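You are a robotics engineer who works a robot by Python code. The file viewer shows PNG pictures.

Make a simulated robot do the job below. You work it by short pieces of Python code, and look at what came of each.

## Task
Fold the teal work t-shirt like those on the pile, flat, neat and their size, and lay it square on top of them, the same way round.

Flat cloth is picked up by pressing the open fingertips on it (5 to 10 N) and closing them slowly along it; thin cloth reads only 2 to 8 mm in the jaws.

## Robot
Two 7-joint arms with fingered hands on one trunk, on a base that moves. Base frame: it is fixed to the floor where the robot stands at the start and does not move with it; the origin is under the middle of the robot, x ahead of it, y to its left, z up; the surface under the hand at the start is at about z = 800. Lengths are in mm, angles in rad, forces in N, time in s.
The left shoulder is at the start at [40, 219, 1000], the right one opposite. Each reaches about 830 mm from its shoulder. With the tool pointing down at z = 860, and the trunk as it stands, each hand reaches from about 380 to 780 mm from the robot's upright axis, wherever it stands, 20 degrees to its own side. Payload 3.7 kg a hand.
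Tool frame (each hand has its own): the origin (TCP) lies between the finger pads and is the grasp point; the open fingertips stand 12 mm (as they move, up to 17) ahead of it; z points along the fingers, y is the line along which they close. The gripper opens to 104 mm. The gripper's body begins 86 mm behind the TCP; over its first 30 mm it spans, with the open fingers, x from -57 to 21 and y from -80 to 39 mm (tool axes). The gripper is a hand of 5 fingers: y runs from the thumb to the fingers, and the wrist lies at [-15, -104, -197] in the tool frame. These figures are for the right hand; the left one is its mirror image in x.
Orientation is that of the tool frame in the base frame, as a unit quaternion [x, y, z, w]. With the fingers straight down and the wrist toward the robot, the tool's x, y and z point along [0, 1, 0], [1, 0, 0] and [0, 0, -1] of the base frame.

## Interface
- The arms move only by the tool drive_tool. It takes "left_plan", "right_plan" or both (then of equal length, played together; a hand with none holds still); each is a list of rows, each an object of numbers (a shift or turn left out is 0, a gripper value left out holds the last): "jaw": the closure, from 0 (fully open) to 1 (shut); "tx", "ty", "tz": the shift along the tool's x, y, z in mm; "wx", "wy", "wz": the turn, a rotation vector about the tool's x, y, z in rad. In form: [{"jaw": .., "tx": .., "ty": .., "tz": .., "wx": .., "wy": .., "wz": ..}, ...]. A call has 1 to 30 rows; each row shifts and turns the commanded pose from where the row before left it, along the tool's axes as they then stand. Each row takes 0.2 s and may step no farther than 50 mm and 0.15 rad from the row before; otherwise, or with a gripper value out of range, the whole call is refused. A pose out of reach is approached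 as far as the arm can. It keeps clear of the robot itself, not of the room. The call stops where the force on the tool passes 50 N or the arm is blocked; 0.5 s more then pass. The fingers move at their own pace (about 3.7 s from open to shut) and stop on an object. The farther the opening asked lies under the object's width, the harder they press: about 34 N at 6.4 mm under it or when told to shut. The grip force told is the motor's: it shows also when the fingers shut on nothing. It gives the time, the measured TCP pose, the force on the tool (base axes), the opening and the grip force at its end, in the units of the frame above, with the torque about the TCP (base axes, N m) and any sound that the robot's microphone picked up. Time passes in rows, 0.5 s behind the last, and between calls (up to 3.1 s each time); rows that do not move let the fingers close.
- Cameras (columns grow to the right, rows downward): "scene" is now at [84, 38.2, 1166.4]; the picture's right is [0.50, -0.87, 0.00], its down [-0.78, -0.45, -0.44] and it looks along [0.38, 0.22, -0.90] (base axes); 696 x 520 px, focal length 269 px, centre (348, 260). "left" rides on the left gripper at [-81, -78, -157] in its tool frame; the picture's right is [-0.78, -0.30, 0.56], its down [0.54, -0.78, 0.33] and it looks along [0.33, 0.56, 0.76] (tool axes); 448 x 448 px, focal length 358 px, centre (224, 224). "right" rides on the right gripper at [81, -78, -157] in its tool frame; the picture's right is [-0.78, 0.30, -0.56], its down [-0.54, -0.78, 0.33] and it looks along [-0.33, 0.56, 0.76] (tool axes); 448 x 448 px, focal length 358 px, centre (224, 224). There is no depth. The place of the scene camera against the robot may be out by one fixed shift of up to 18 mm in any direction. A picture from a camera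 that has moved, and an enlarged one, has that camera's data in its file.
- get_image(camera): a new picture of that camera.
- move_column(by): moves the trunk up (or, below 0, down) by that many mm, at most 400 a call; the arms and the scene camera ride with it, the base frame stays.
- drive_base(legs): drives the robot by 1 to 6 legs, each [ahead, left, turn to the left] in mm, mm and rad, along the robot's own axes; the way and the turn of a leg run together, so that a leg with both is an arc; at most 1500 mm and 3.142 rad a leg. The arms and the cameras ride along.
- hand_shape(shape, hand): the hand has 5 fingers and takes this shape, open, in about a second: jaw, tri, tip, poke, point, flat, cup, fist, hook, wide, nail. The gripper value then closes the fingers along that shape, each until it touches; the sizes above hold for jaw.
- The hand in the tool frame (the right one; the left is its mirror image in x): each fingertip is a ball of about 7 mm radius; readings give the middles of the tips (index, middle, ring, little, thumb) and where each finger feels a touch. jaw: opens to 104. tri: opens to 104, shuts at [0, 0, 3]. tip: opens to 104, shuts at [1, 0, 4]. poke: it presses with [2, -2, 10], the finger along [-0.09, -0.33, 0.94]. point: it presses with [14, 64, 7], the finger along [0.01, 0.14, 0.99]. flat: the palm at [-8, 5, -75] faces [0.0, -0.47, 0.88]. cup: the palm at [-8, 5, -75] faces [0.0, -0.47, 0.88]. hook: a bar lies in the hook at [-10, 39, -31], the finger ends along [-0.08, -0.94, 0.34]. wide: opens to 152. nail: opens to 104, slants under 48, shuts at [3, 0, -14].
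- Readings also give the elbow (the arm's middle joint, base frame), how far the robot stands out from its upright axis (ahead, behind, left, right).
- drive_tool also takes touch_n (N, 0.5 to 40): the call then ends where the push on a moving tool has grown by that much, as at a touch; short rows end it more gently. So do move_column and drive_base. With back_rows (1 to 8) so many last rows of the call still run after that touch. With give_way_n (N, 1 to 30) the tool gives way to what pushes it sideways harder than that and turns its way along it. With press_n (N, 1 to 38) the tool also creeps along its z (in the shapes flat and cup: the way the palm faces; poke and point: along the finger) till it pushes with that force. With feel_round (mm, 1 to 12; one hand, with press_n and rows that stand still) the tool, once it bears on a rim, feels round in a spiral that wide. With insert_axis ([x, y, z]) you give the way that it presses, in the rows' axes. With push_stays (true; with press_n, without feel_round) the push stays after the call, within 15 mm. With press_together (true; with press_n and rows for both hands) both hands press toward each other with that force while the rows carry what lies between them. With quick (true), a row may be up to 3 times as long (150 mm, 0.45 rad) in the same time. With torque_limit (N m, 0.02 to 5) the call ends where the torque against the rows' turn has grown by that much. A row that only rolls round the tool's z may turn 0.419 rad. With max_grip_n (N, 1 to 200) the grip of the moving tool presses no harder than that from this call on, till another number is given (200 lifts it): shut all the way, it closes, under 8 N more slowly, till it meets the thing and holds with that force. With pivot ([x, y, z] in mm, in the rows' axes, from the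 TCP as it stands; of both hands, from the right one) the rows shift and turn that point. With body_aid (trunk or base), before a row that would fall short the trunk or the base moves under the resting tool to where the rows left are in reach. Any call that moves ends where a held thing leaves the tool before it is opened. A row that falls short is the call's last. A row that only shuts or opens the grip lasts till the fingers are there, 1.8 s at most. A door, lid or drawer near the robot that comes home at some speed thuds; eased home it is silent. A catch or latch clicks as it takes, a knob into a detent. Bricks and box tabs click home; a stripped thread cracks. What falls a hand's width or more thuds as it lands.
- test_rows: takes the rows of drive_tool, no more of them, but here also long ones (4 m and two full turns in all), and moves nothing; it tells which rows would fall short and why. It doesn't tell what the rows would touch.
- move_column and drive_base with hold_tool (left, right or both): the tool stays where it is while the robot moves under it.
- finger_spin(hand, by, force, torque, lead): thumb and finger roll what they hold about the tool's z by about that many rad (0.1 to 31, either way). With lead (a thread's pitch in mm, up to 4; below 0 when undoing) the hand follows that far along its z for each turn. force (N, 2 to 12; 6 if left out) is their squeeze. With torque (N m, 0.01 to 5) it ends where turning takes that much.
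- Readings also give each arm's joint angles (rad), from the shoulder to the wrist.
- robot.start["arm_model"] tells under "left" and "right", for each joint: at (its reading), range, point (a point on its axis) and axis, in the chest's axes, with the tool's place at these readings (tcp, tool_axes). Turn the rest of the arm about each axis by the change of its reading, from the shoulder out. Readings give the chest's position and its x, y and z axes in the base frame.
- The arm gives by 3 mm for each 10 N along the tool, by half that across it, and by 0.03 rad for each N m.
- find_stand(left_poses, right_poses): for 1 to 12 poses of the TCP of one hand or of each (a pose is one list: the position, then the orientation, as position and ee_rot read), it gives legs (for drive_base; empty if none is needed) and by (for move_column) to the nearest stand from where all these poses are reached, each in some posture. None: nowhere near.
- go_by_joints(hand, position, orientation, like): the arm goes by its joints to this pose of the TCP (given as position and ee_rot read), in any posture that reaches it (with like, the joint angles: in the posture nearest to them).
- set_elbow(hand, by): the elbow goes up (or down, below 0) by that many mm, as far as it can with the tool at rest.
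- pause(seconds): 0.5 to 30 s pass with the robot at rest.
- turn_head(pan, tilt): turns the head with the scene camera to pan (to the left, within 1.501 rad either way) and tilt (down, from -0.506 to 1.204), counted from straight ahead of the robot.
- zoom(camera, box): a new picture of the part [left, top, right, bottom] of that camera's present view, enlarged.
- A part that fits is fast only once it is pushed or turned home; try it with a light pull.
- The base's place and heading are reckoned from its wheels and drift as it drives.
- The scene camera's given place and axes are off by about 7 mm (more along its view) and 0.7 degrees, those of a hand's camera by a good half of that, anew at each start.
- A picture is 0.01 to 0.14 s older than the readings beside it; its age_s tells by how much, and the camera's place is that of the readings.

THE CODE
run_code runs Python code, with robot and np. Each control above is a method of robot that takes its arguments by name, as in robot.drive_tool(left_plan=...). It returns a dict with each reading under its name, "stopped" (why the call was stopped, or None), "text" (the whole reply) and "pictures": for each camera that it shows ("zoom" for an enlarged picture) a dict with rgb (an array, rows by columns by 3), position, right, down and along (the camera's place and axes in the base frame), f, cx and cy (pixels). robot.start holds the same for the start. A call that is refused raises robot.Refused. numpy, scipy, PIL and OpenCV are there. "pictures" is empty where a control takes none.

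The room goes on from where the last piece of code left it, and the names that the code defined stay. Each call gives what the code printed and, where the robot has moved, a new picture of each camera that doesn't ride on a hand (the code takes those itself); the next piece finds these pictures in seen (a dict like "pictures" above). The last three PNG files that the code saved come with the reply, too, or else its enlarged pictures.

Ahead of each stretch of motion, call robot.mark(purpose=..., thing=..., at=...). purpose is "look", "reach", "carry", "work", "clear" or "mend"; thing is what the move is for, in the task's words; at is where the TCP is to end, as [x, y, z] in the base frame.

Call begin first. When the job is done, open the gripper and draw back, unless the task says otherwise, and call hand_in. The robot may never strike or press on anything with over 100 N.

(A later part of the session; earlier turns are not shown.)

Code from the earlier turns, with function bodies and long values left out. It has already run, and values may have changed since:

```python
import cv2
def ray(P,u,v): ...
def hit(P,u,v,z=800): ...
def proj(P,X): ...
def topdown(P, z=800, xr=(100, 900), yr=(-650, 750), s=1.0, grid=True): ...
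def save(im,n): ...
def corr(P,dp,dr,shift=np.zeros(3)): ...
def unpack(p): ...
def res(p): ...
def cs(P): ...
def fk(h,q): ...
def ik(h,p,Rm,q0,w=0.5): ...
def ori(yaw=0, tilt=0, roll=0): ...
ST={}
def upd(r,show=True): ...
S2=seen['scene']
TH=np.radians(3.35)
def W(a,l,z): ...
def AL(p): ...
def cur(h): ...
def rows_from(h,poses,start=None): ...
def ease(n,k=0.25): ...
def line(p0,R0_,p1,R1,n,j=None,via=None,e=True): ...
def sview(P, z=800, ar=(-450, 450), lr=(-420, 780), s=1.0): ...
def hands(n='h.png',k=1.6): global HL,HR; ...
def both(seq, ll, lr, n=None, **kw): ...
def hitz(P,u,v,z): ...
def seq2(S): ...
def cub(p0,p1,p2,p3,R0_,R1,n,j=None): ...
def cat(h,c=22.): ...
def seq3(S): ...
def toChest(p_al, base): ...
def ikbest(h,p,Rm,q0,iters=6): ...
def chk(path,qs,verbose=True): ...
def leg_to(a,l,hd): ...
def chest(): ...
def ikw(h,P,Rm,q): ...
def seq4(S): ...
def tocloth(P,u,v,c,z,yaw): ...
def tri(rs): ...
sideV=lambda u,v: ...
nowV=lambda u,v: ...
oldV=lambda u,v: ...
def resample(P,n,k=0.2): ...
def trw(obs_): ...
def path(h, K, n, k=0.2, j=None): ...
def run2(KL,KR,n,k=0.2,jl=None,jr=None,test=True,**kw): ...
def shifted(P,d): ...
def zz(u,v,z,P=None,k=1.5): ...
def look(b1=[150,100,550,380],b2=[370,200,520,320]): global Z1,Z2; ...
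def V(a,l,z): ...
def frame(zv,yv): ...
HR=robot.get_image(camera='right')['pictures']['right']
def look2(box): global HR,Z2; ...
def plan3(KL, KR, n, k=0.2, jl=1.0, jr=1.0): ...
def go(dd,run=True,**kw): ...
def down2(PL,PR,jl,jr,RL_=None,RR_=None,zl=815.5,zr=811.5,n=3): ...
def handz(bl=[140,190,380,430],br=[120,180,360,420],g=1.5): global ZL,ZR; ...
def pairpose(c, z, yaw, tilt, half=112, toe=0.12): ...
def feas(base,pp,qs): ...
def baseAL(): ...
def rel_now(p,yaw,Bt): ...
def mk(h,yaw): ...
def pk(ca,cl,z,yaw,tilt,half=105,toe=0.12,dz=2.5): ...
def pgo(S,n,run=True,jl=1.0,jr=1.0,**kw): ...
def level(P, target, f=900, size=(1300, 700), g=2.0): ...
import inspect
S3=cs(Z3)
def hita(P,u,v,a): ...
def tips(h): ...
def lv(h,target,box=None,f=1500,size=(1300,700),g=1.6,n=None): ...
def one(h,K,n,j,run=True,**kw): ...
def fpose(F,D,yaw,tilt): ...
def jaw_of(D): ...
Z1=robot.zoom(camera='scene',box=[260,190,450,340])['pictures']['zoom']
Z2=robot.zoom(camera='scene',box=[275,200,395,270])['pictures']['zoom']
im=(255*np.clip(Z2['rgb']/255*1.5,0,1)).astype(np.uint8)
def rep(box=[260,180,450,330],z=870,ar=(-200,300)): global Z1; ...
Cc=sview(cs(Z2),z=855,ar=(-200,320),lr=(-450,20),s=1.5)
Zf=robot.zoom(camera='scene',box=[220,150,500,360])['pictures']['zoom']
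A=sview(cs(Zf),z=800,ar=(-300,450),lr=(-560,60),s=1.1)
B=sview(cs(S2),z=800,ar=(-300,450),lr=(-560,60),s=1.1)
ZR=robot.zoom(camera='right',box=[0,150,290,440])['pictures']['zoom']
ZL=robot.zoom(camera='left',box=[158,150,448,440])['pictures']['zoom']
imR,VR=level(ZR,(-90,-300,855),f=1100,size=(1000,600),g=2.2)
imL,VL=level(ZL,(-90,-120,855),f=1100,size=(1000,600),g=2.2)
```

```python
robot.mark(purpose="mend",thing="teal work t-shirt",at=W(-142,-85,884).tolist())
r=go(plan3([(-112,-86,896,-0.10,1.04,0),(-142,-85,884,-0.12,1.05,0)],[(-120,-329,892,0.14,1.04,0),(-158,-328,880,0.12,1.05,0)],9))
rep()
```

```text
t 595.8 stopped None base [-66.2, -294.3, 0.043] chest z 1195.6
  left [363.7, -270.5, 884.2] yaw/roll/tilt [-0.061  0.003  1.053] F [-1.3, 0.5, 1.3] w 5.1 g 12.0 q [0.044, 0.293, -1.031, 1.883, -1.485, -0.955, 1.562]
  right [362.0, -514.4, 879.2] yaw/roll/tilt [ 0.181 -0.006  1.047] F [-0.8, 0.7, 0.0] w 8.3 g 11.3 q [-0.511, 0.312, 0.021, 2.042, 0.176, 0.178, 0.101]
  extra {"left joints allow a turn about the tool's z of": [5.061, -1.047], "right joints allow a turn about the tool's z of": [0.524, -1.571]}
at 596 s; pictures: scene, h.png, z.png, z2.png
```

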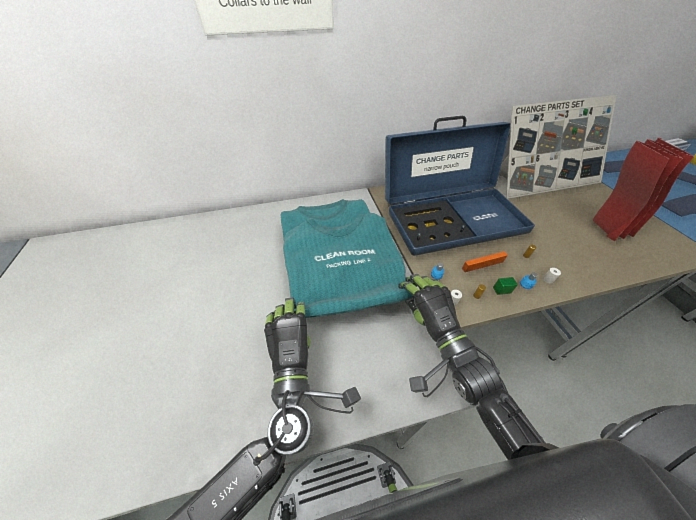

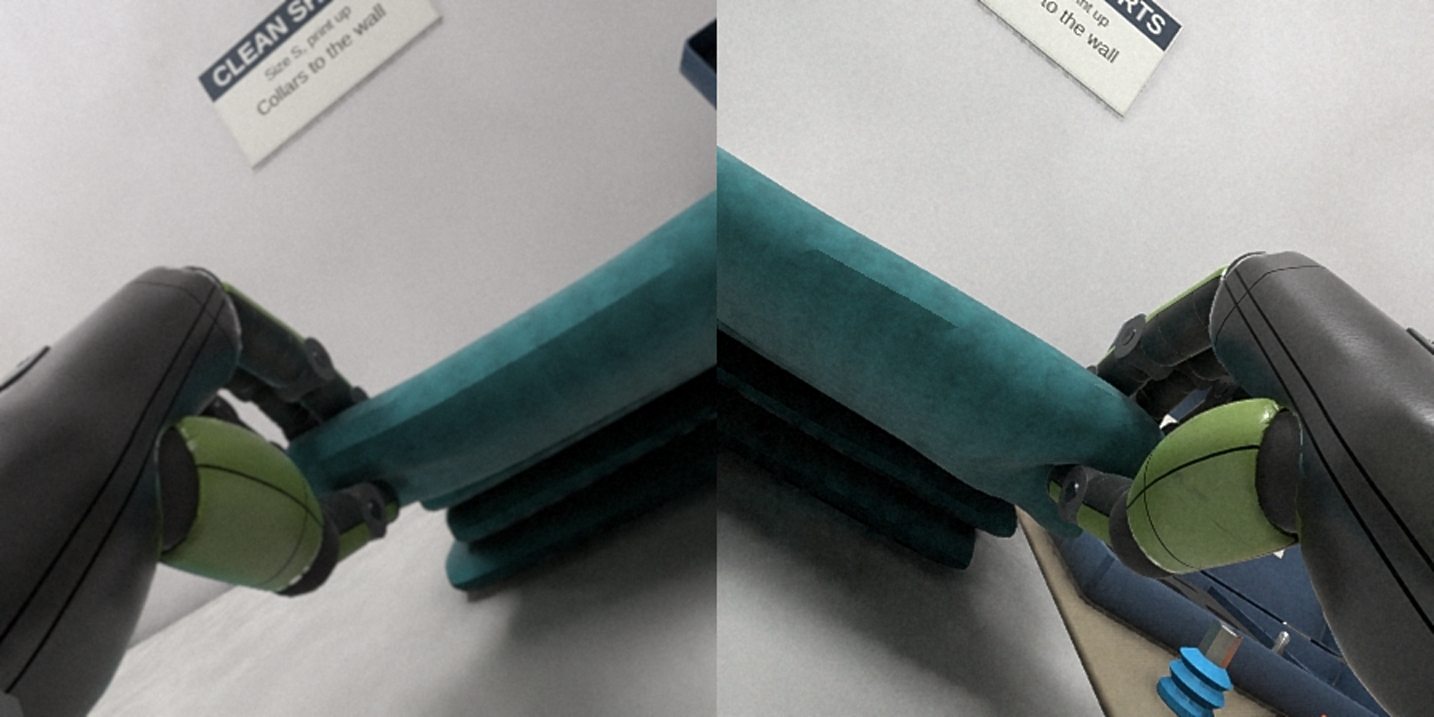

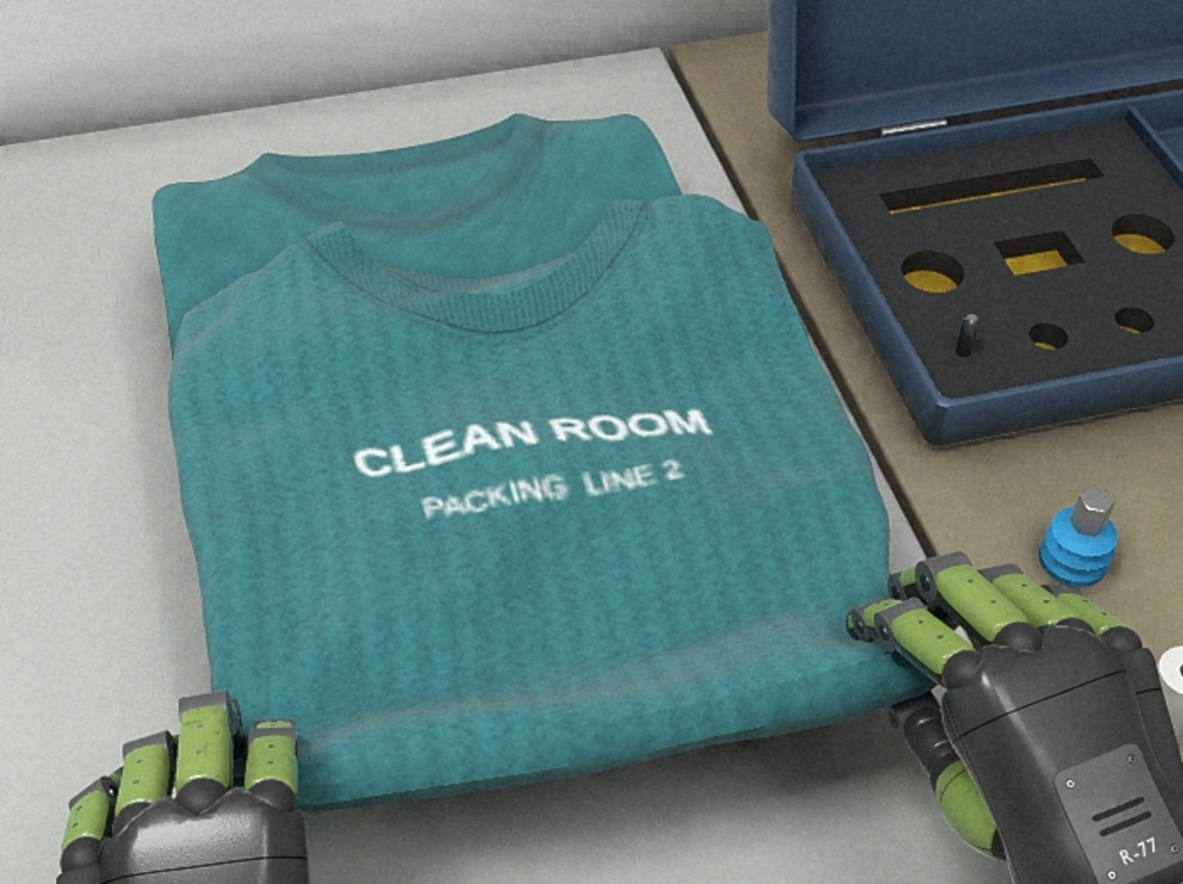

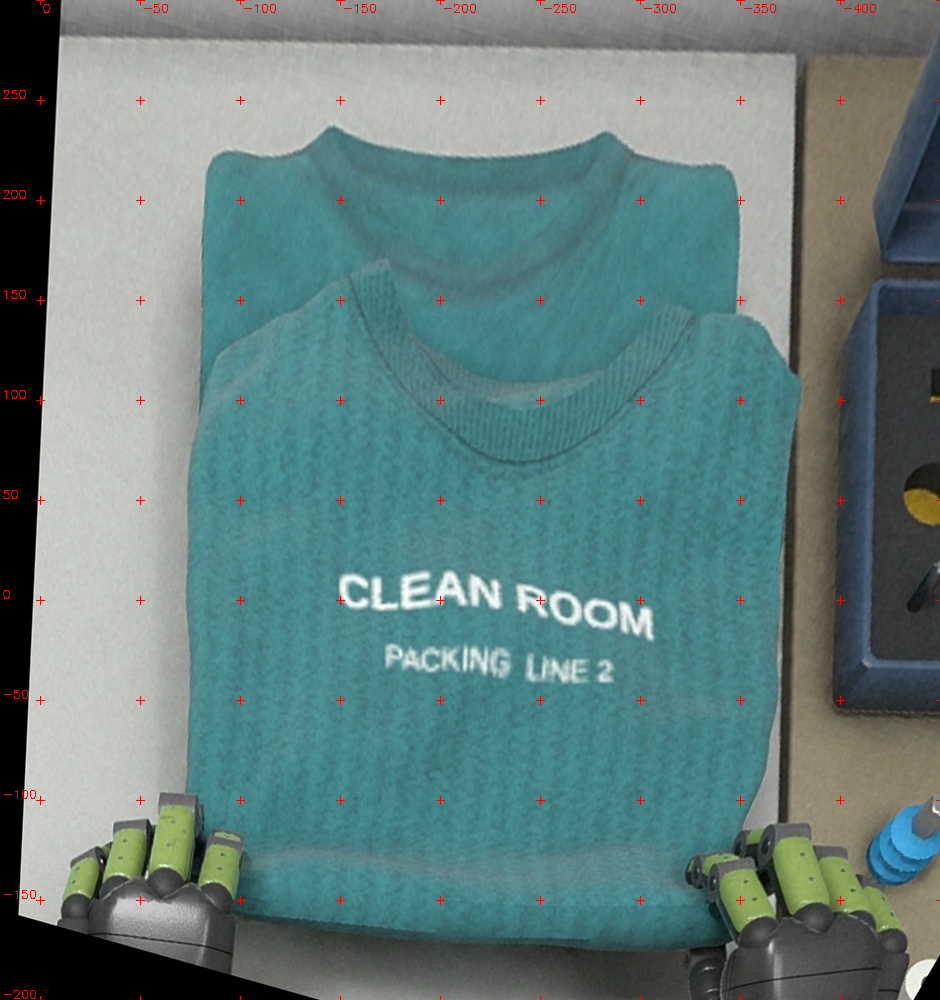

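```python
robot.mark(purpose="clear",thing="teal work t-shirt",at=W(-168,-38,868).tolist())
j=np.r_[np.linspace(0.9,0.55,7),[0.55]*5]
PL=[];PR=[]
RL=ori(TH-0.12,1.03,0); RR=ori(TH+0.12,1.03,0)
for i,s in enumerate(np.linspace(1/7,1,7)):
    PL.append((W(-142-6*s,-85+2*s,884-16*s),RL,j[i])); PR.append((W(-158-6*s,-328-2*s,879-14*s),RR,j[i]))
for s in(0.12,0.35,0.62,0.86,1.0):
    PL.append((W(-148-22*s,-83+45*s,868),RL,0.55)); PR.append((W(-164-24*s,-330-42*s,865+2*s),RR,0.55))
r=go(dict(left_plan=rows_from('left',PL),right_plan=rows_from('right',PR)))
Z1=robot.zoom(camera='scene',box=[260,190,460,350])['pictures']['zoom']; save(cv2.resize(Z1['rgb'],None,fx=1.7,fy=1.7,interpolation=cv2.INTER_CUBIC),'z.png'); hands()
```

```text
t 599.2 stopped None base [-66.2, -294.3, 0.043] chest z 1195.6
  left [331.3, -226.6, 868.0] yaw/roll/tilt [-0.062 -0.001  1.03 ] F [-1.9, 0.7, 1.0] w 46.4 g 0.0 q [-0.051, 0.443, -1.018, 1.972, -1.52, -0.969, 1.651]
  right [333.7, -560.6, 866.6] yaw/roll/tilt [0.173 0.001 1.032] F [-1.2, 0.4, -0.5] w 45.4 g 0.0 q [-0.628, 0.407, 0.106, 2.014, 0.225, 0.29, 0.171]
  extra {"left joints allow a turn about the tool's z of": [4.887, -1.396], "right joints allow a turn about the tool's z of": [0.698, -1.745]}
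at 599 s; pictures: scene, z.png, h.png
```

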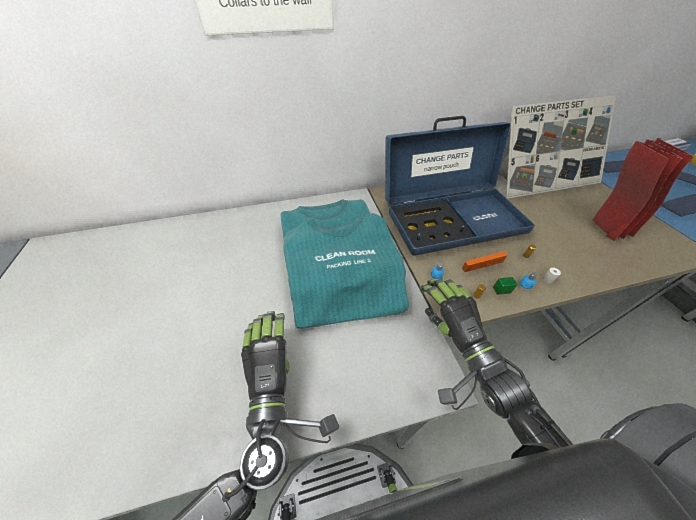

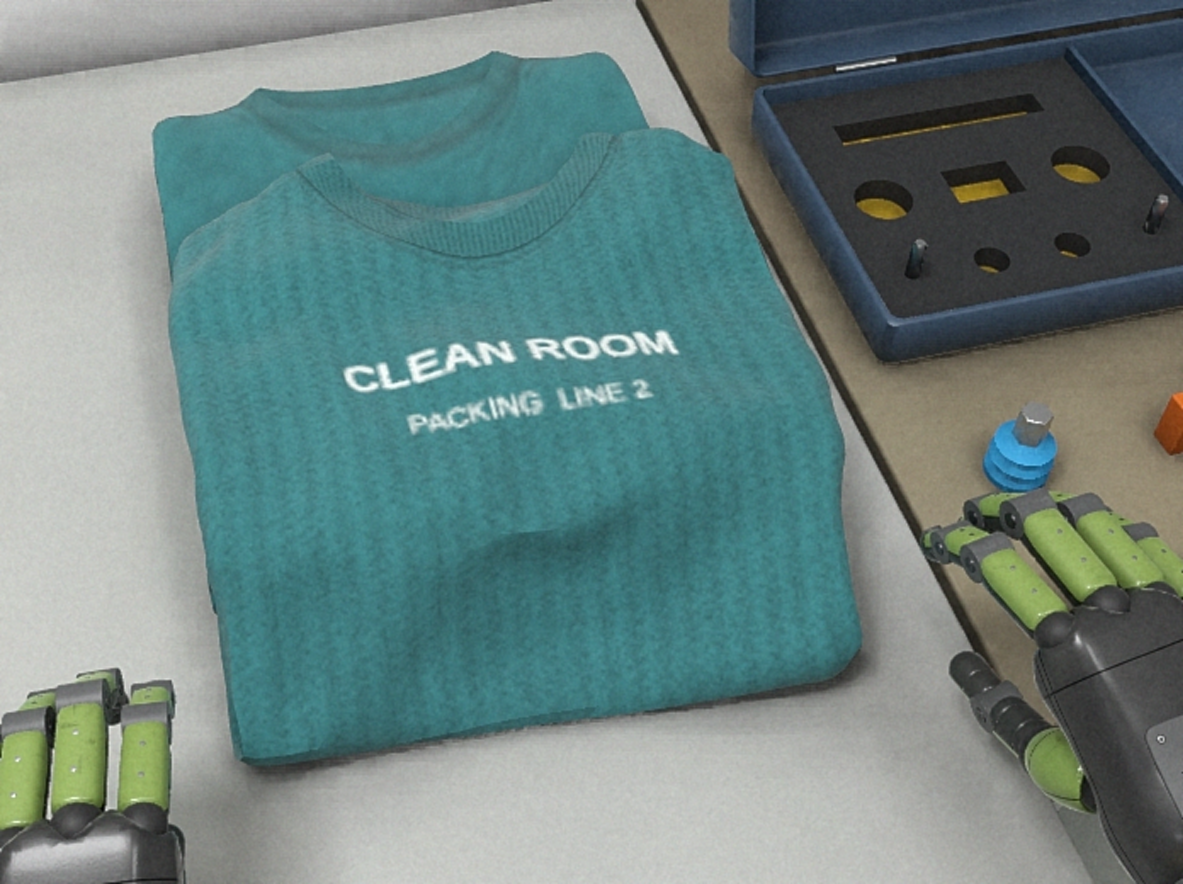

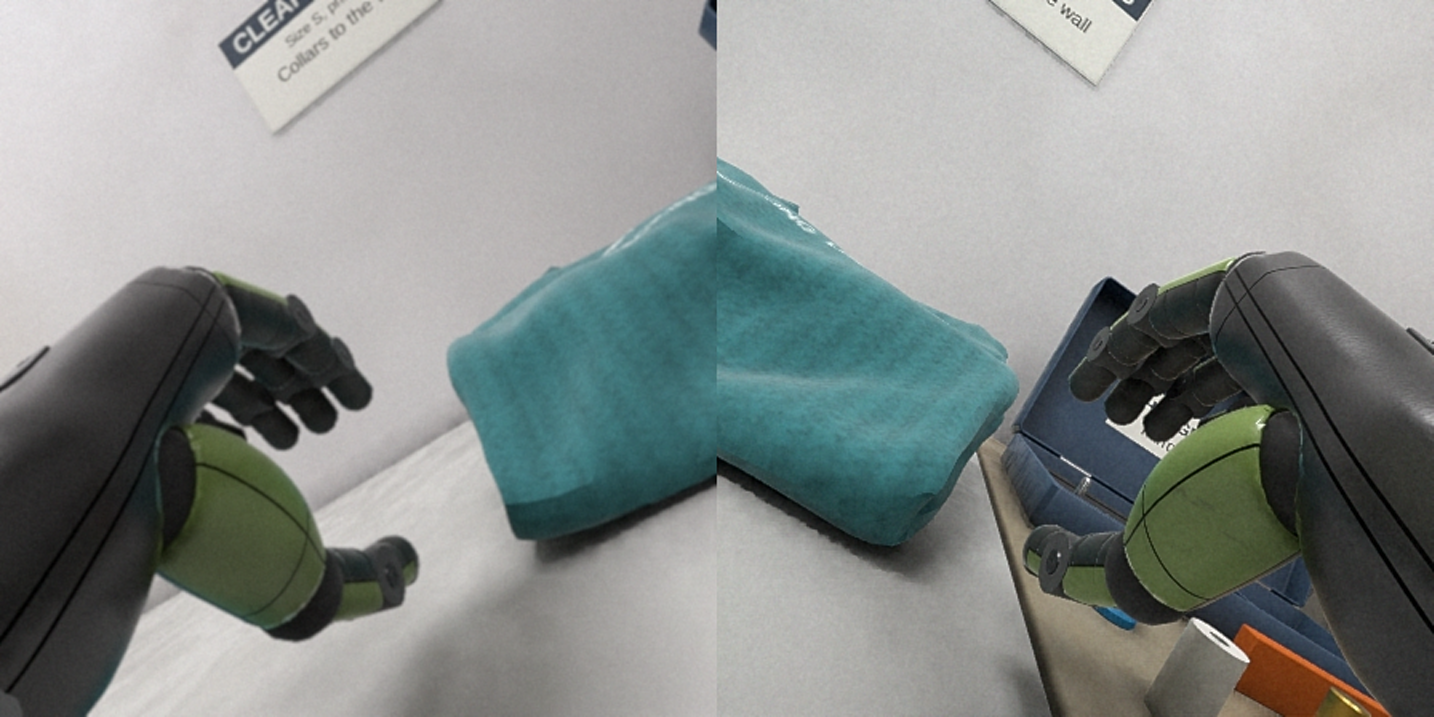

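```python
robot.mark(purpose="mend",thing="teal work t-shirt",at=W(60,40,868).tolist())
KL=[(-110,20,876,-0.5,0.85,0),(-20,45,872,-0.9,0.65,0),(60,40,868,-1.2,0.55,0)]
KR=[(-160,-395,925,0.22,0.88,0),(-60,-408,958,0.45,0.55,0),(70,-415,965,0.75,0.3,0)]
r=go(plan3(KL,KR,16,jl=0.55,jr=0.55))
hands()
ZL=robot.zoom(camera='left',box=[148,0,448,300])['pictures']['zoom']
imL,VL=level(ZL,(90,-85,870),f=1100,size=(1400,600),g=1.8); save(imL,'l.png')
ZR=robot.zoom(camera='right',box=[0,80,280,360])['pictures']['zoom']
save(cv2.resize((255*np.clip(ZR['rgb']/255*1.6,0,1)).astype(np.uint8),None,fx=2.2,fy=2.2,interpolation=cv2.INTER_CUBIC),'r.png')
print(AL(VL['position']),VL['position'][2])
```

```text
t 604.1 stopped None base [-66.2, -294.3, 0.043] chest z 1195.2
  left [558.2, -134.2, 867.8] yaw/roll/tilt [-1.135 -0.     0.546] F [-0.8, -0.1, 0.4] w 46.6 g 0.1 q [1.03, 0.525, -1.148, 0.815, -0.738, 0.904, 1.58]
  right [593.6, -588.4, 965.2] yaw/roll/tilt [0.811 0.003 0.299] F [-0.4, 0.4, -0.2] w 45.6 g 0.1 q [1.145, 0.846, -0.981, 1.007, 1.897, -0.953, -0.916]
  extra {"left joints allow a turn about the tool's z of": [0.349, -0.698], "right joints allow a turn about the tool's z of": [2.793, -0.524]}
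[-69.44  148.512] 962.4
at 604 s; pictures: scene, h.png, l.png, r.png
```

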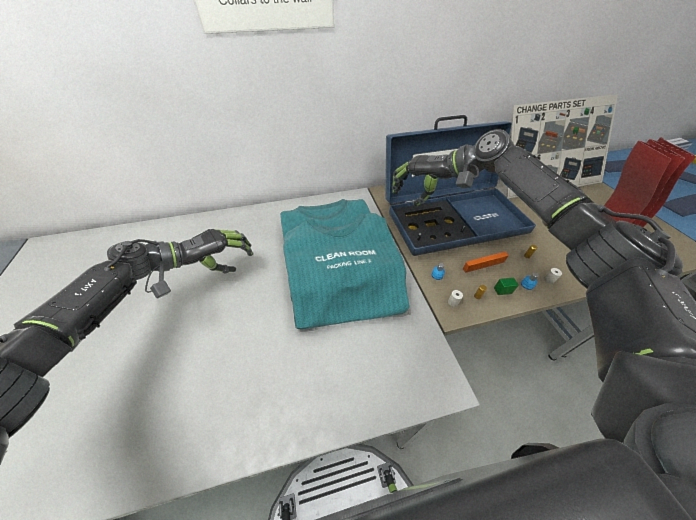

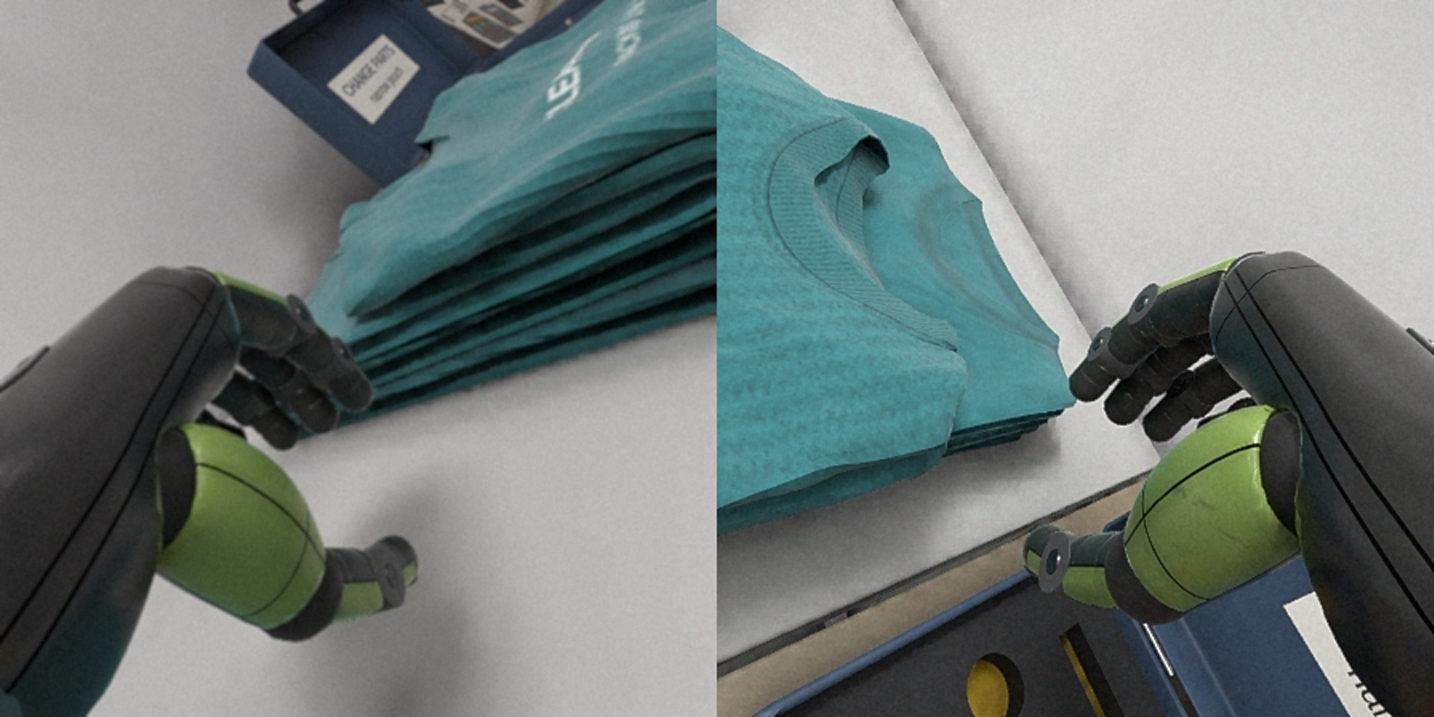

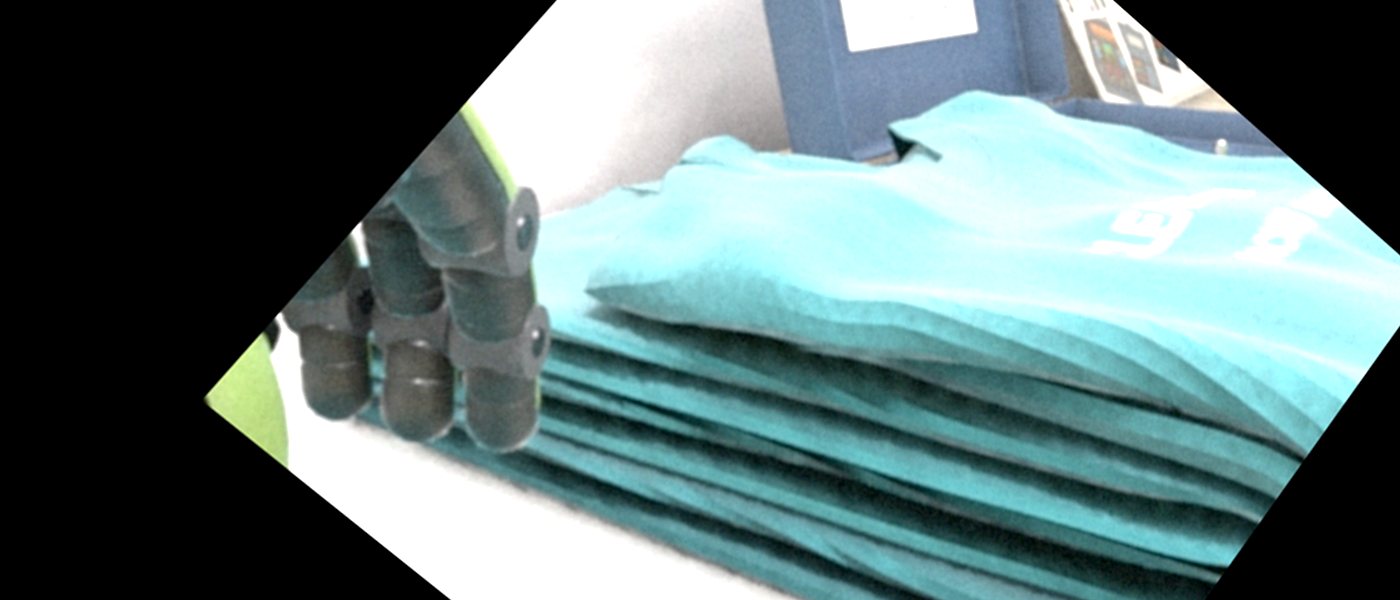

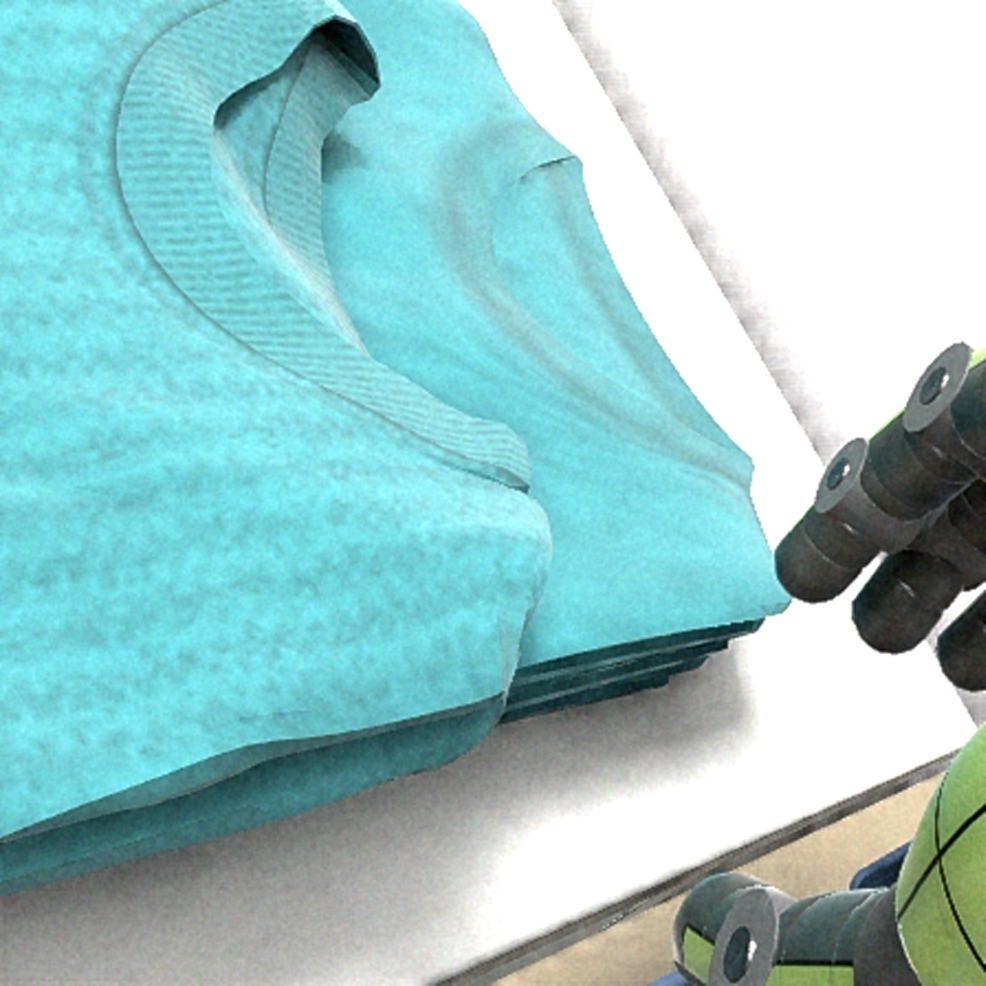

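```python
ZL=robot.zoom(camera='left',box=[200,90,360,250])['pictures']['zoom']
imL,VL=level(ZL,(85,-85,865),f=2600,size=(1400,600),g=1.7); save(imL,'l.png')
ZR=robot.zoom(camera='right',box=[40,220,180,360])['pictures']['zoom']
save(cv2.resize((255*np.clip(ZR['rgb']/255*2.0,0,1)**0.8).astype(np.uint8),None,fx=2.2,fy=2.2,interpolation=cv2.INTER_CUBIC),'r.png')
Z2=robot.zoom(camera='scene',box=[270,190,400,280])['pictures']['zoom']
save(cv2.resize(Z2['rgb'],None,fx=2,fy=2,interpolation=cv2.INTER_CUBIC),'z.png')
```

```text
at 604 s; pictures: l.png, r.png, z.png
```

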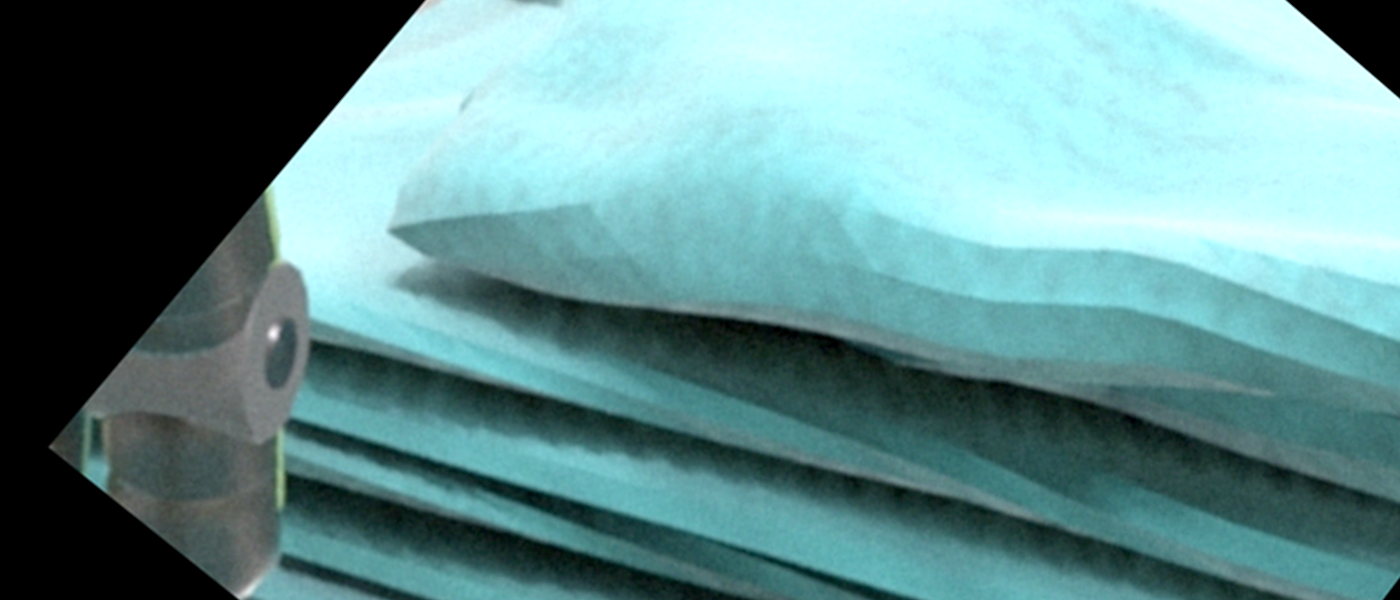

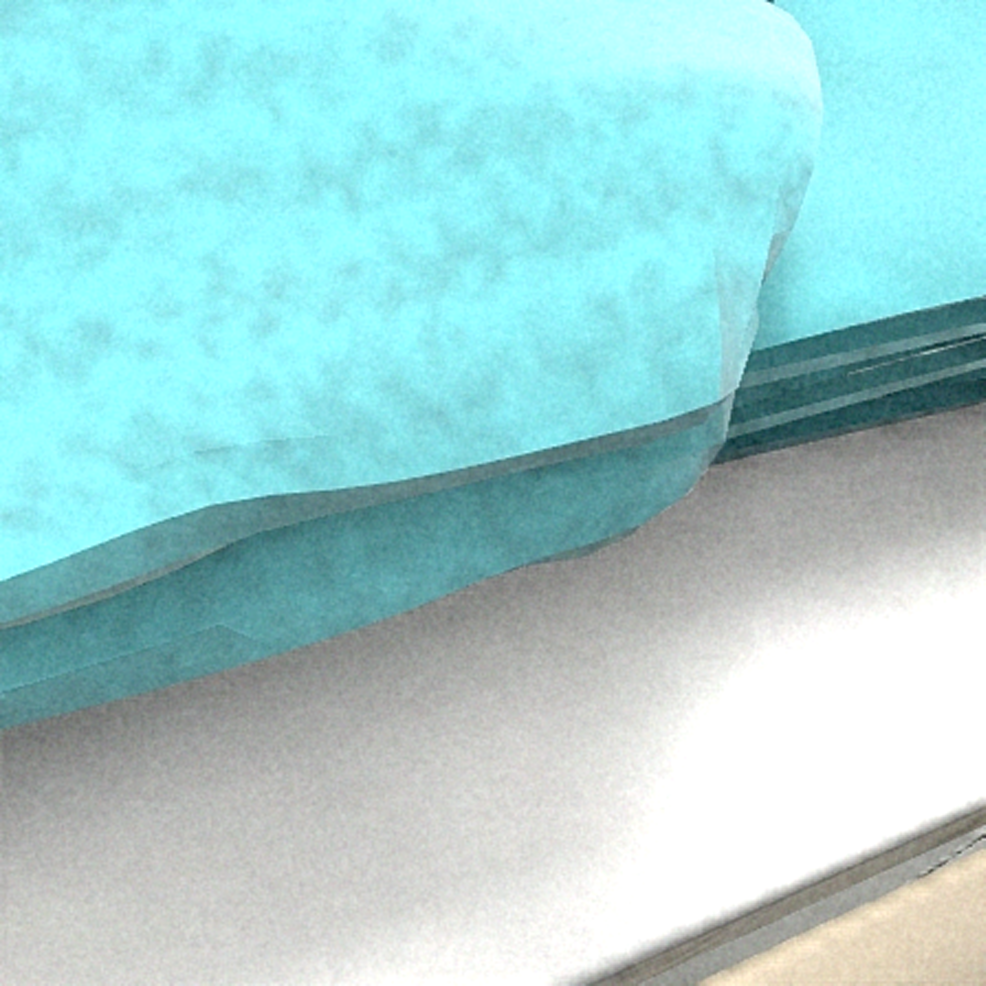

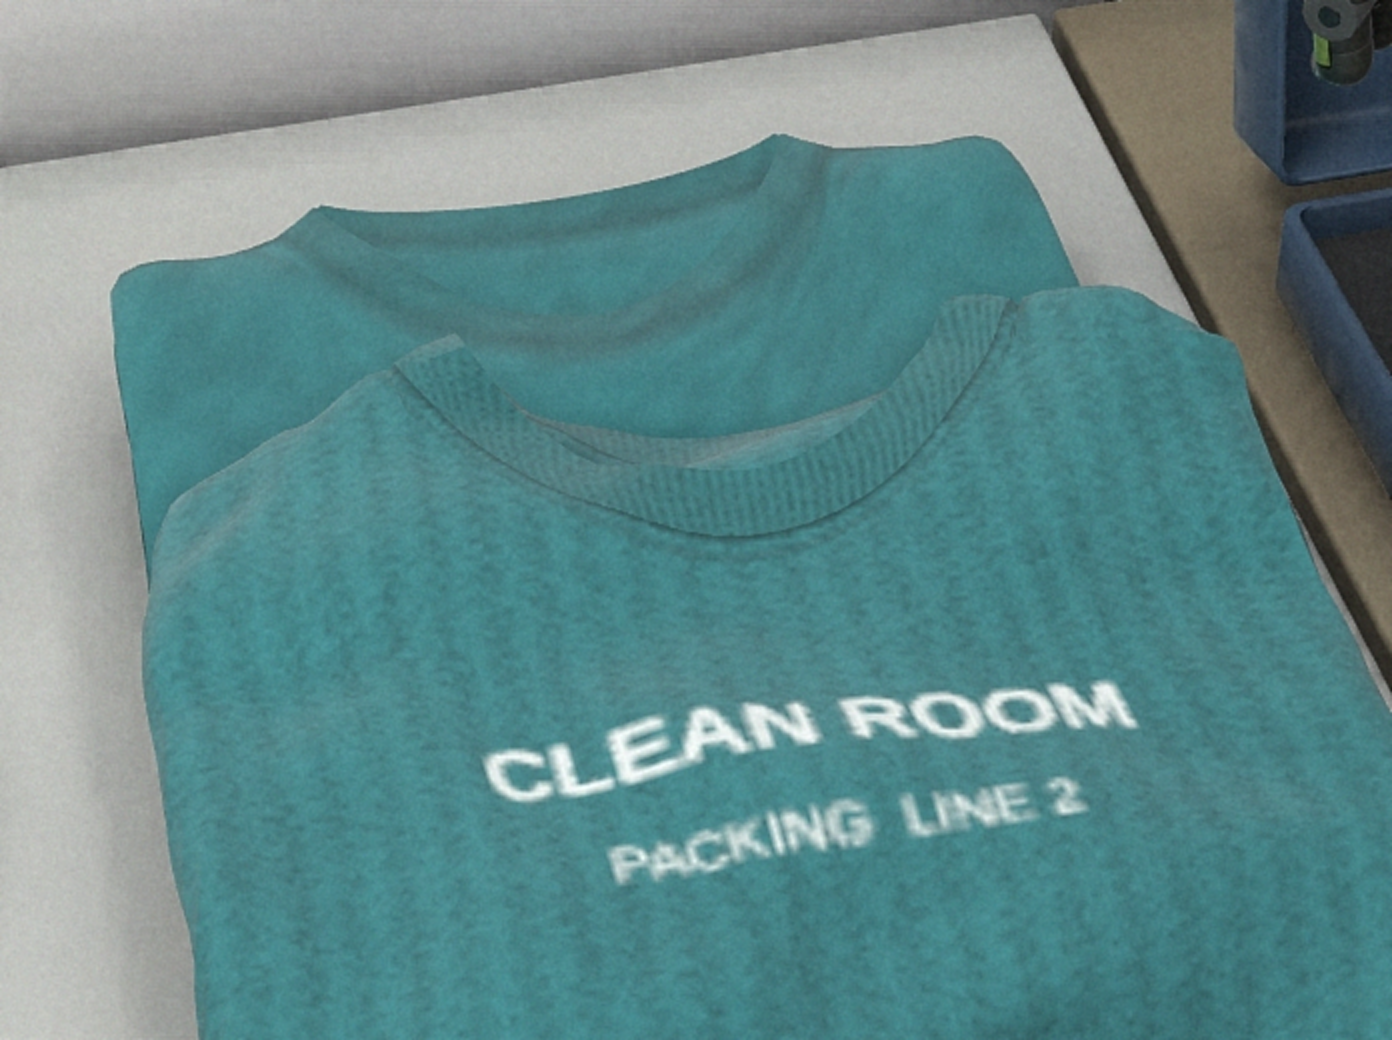

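```python
C2=cs(Z2); k=1.6
hr=lambda u,v:(HR,(u-717)/k,v/k); hl=lambda u,v:(HL,u/k,v/k); sc=lambda u,v:(C2,u/2,v/2)
print('L shoulder',trw([(VL,388,232),sc(175,502)]))
print('R shoulder',trw([(ZR,737/2.2,397/2.2),sc(1240,348)]))
print('R shoulder hump',trw([(ZR,815/2.2,60/2.2),sc(1110,287)]))
print('L neck top',trw([hr(872,137),sc(460,338)]), 'seam',trw([hr(850,118),sc(395,365)]))
print('R neck seam',trw([hr(955,351),sc(1018,305)]))
print('collar front',trw([hr(800,250),sc(760,532)]))
print('pile L neck',trw([hr(981,202),sc(322,207)]),'pile R neck',trw([hr(1058,340),sc(778,134)]),'pile R sh',trw([hr(1074,402),sc(995,140)]))
print('L letter',trw([hl(562,104),sc(560,793)]))
for l in(-80,-90,-100):
    def hitl(P,u,v,l):
        d=ray(P,u,v); o=P['position']; A0=AL(o)[1]; A1=AL(o+d)[1]; X=o+d*(l-A0)/(A1-A0); return np.r_[AL(X),X[2]].round()
    print(l,[hitl(VL,*x,l) for x in[(600,297),(860,345),(950,372),(1100,395),(1350,485),(1100,250),(700,130),(1100,480),(700,420)]])
print('R low corner',[hitz(ZR,693/2.2,490/2.2,z) for z in(850,860,870)], AL(ZR['position']),ZR['position'][2])
Z1=robot.zoom(camera='scene',box=[260,190,460,350])['pictures']['zoom']
for z in(810,820): print('nose',hitz(cs(Z1),245/1.7,762/1.7,z),hitz(cs(Z1),858/1.7,655/1.7,z))
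```

```text
L shoulder (array([133., -89., 862.]), [1, 1])
R shoulder (array([  86., -371.,  890.]), [2, 2])
R shoulder hump (array([ 105., -340.,  903.]), [2, 2])
L neck top (array([ 135., -171.,  895.]), [2, 2]) seam (array([ 130., -153.,  893.]), [3, 3])
R neck seam (array([ 121., -321.,  886.]), [0, 0])
collar front (array([  77., -237.,  863.]), [0, 0])
pile L neck (array([ 278., -149.,  837.]), [2, 2]) pile R neck (array([ 275., -294.,  837.]), [3, 3]) pile R sh (array([ 235., -353.,  852.]), [2, 2])
L letter (array([  -4., -166.,  878.]), [5, 5])
-80 [array([ 95., -80., 865.]), array([ 61., -80., 866.]), array([ 50., -80., 865.]), array([ 33., -80., 866.]), array([  6., -80., 863.]), array([ 34., -80., 882.]), array([ 82., -80., 887.]), array([ 32., -80., 857.]), array([ 82., -80., 853.])]
-90 [array([103., -90., 861.]), array([ 67., -90., 862.]), array([ 55., -90., 861.]), array([ 37., -90., 862.]), array([  9., -90., 858.]), array([ 38., -90., 878.]), array([ 88., -90., 883.]), array([ 37., -90., 852.]), array([ 88., -90., 848.])]
-100 [array([ 110., -100.,  856.]), array([  72., -100.,  857.]), array([  61., -100.,  857.]), array([  42., -100.,  858.]), array([  13., -100.,  854.]), array([  43., -100.,  875.]), array([  95., -100.,  880.]), array([  41., -100.,  848.]), array([  95., -100.,  843.])]
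R low corner [array([ 108., -367.,  850.]), array([ 101., -369.,  860.]), array([  93., -372.,  870.])] [ -74.387 -437.401] 1093.3
nose [-142.  -72.  810.] [-164. -344.  810.]
nose [-147.  -73.  820.] [-169. -340.  820.]
at 604 s; pictures: 960_zoom.png
```

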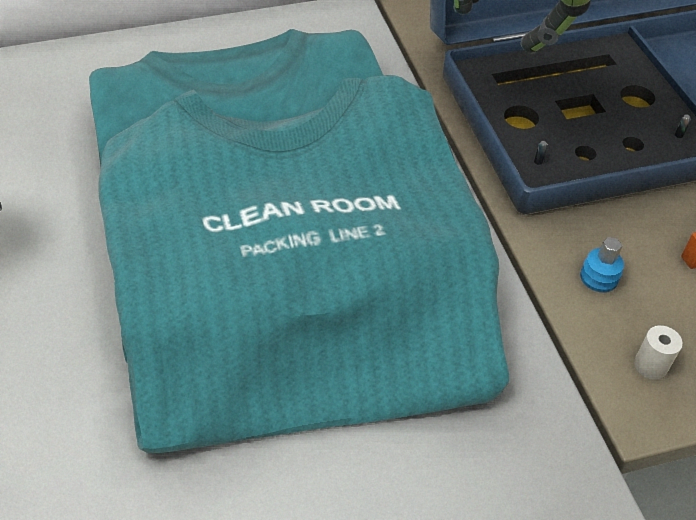

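```python
qs={h:np.array(ST[h+'_joint angles']) for h in('left','right')}
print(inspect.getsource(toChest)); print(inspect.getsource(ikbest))
poses={'pilepress':((195,-220),862,-0.03,0.2,100),'pinch':((50,-226),872,-0.12,-0.1,112),'pinch0':((50,-226),872,-0.12,0.05,112),'lift':((215,-220),935,-0.03,0.35,112),'land':((175,-220),872,-0.03,0.35,112)}
for base in[(-572,-83,-0.015),(-520,-90,-0.015),(-520,-100,-0.15),(-540,-130,-0.1)]:
    print(base)
    for k_,(c,z,y,t,hf) in poses.items():
        o=feas(base,pairpose(c,z,y,t,hf,0.12),qs)
        print('  ',k_,[(h,np.round(o[h][1],1),np.round(o[h][2],2)) for h in o])
```

```text
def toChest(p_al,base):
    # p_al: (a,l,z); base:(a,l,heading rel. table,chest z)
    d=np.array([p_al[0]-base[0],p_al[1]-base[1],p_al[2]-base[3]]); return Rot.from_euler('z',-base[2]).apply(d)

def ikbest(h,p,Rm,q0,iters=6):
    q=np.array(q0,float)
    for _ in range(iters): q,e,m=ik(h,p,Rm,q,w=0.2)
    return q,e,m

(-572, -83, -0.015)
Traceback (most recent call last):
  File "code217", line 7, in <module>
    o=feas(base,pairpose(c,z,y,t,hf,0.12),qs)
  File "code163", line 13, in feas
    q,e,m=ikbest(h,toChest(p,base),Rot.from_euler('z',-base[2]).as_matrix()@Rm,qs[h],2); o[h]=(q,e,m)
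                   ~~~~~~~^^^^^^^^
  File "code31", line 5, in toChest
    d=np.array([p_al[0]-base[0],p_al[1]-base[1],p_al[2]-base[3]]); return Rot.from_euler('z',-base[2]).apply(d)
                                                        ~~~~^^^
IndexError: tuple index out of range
at 604 s; pictures: none, as the robot has not moved
```

```python
for base in[(-572,-83,-0.015,1195),(-520,-90,-0.015,1195),(-520,-100,-0.15,1195),(-520,-100,-0.1,1130)]:
    print(base)
    for k_,(c,z,y,t,hf) in poses.items():
        o=feas(base,pairpose(c,z,y,t,hf,0.12),qs)
        print('  ',k_,[(h,np.round(o[h][1],1).tolist(),np.round(o[h][2],2).tolist()) for h in o])
```

```text
(-572, -83, -0.015, 1195)
   pilepress [('left', 54.0, 0.03), ('right', 0.1, 0.2)]
   pinch [('left', 0.0, 0.45), ('right', 0.0, 0.9)]
   pinch0 [('left', 0.0, 0.53), ('right', 0.0, 0.92)]
   lift [('left', 17.1, 0.1), ('right', 0.0, 0.55)]
   land [('left', 0.0, 0.21), ('right', 0.0, 0.78)]
(-520, -90, -0.015, 1195)
   pilepress [('left', 0.0, 0.29), ('right', 0.0, 0.83)]
   pinch [('left', 0.0, 0.6), ('right', 0.0, 0.84)]
   pinch0 [('left', 0.0, 0.65), ('right', 0.0, 0.79)]
   lift [('left', 0.0, 0.42), ('right', 0.0, 0.86)]
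   land [('left', 0.0, 0.49), ('right', 0.0, 0.85)]
(-520, -100, -0.15, 1195)
   pilepress [('left', 0.0, 0.59), ('right', 0.0, 0.6)]
   pinch [('left', 0.0, 0.82), ('right', 0.0, 0.85)]
   pinch0 [('left', 0.0, 0.84), ('right', 0.0, 0.86)]
   lift [('left', 0.0, 0.68), ('right', 0.0, 0.66)]
   land [('left', 0.0, 0.72), ('right', 0.0, 0.69)]
(-520, -100, -0.1, 1130)
   pilepress [('left', 62.5, 0.03), ('right', 0.0, 0.74)]
   pinch [('left', 0.0, 0.78), ('right', 0.0, 0.79)]
   pinch0 [('left', 0.0, 0.79), ('right', 0.0, 0.8)]
   lift [('left', 68.3, 0.03), ('right', 0.0, 0.77)]
   land [('left', 0.0, 0.69), ('right', 0.0, 0.81)]
at 604 s; pictures: none, as the robot has not moved
```

```python
robot.mark(purpose="mend",thing="pile",at=W(195,-125,935).tolist())
KL=[(95,15,925,-0.7,0.4,0),(138,-36,937,-0.12,0.2,0)]
KR=[(115,-320,960,0.5,0.25,0),(158,-226,935,0.27,0.2,0)]
r=go(plan3(KL,KR,13,jl=0.85,jr=0.85))
if r is not None:
    r=upd(robot.drive_base(legs=[leg_to(-520,-97,-0.12)]))
    print(baseAL(),[np.r_[AL(cur(h)[0]),cur(h)[0][2]].round() for h in('left','right')])
    hands()
    Z1=robot.zoom(camera='scene',box=[200,170,440,380])['pictures']['zoom']; save(cv2.resize(Z1['rgb'],None,fx=1.7,fy=1.7,interpolation=cv2.INTER_CUBIC),'z.png')
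    save(sview(cs(Z1),z=855,ar=(-220,320),lr=(-450,20),s=2.0),'z2.png')
```

```text
t 609.0 stopped None base [-66.2, -294.3, 0.043] chest z 1195.1
  left [639.1, -207.1, 937.1] yaw/roll/tilt [-0.066 -0.002  0.199] F [-0.5, 1.1, 0.8] w 15.5 g 0.1 q [1.655, 0.195, -2.07, 1.052, 1.042, -0.661, 1.218]
  right [671.3, -395.0, 935.7] yaw/roll/tilt [0.326 0.002 0.206] F [-0.3, 0.1, 0.0] w 16.2 g 0.1 q [1.326, 0.387, -1.358, 0.937, 1.035, -0.71, 0.38]
  extra {"left joints allow a turn about the tool's z of": [0.349, -1.047], "right joints allow a turn about the tool's z of": [1.222, -0.524]}
t 610.6 stopped None base [-13.6, -303.4, -0.064] chest z 1194.9
  left [697.3, -294.3, 936.5] yaw/roll/tilt [-0.171 -0.002  0.198] F [-0.7, 0.9, 1.1] w 15.5 g 0.1 q [1.655, 0.195, -2.07, 1.054, 1.04, -0.661, 1.222]
  right [709.8, -483.7, 935.5] yaw/roll/tilt [0.223 0.003 0.206] F [-0.4, 0.0, -0.2] w 16.2 g 0.0 q [1.326, 0.387, -1.356, 0.935, 1.037, -0.71, 0.379]
[-519.827  -94.786   -0.122] [array([ 190., -127.,  936.]), array([ 192., -317.,  936.])]
at 611 s; pictures: scene, h.png, z.png, z2.png
```

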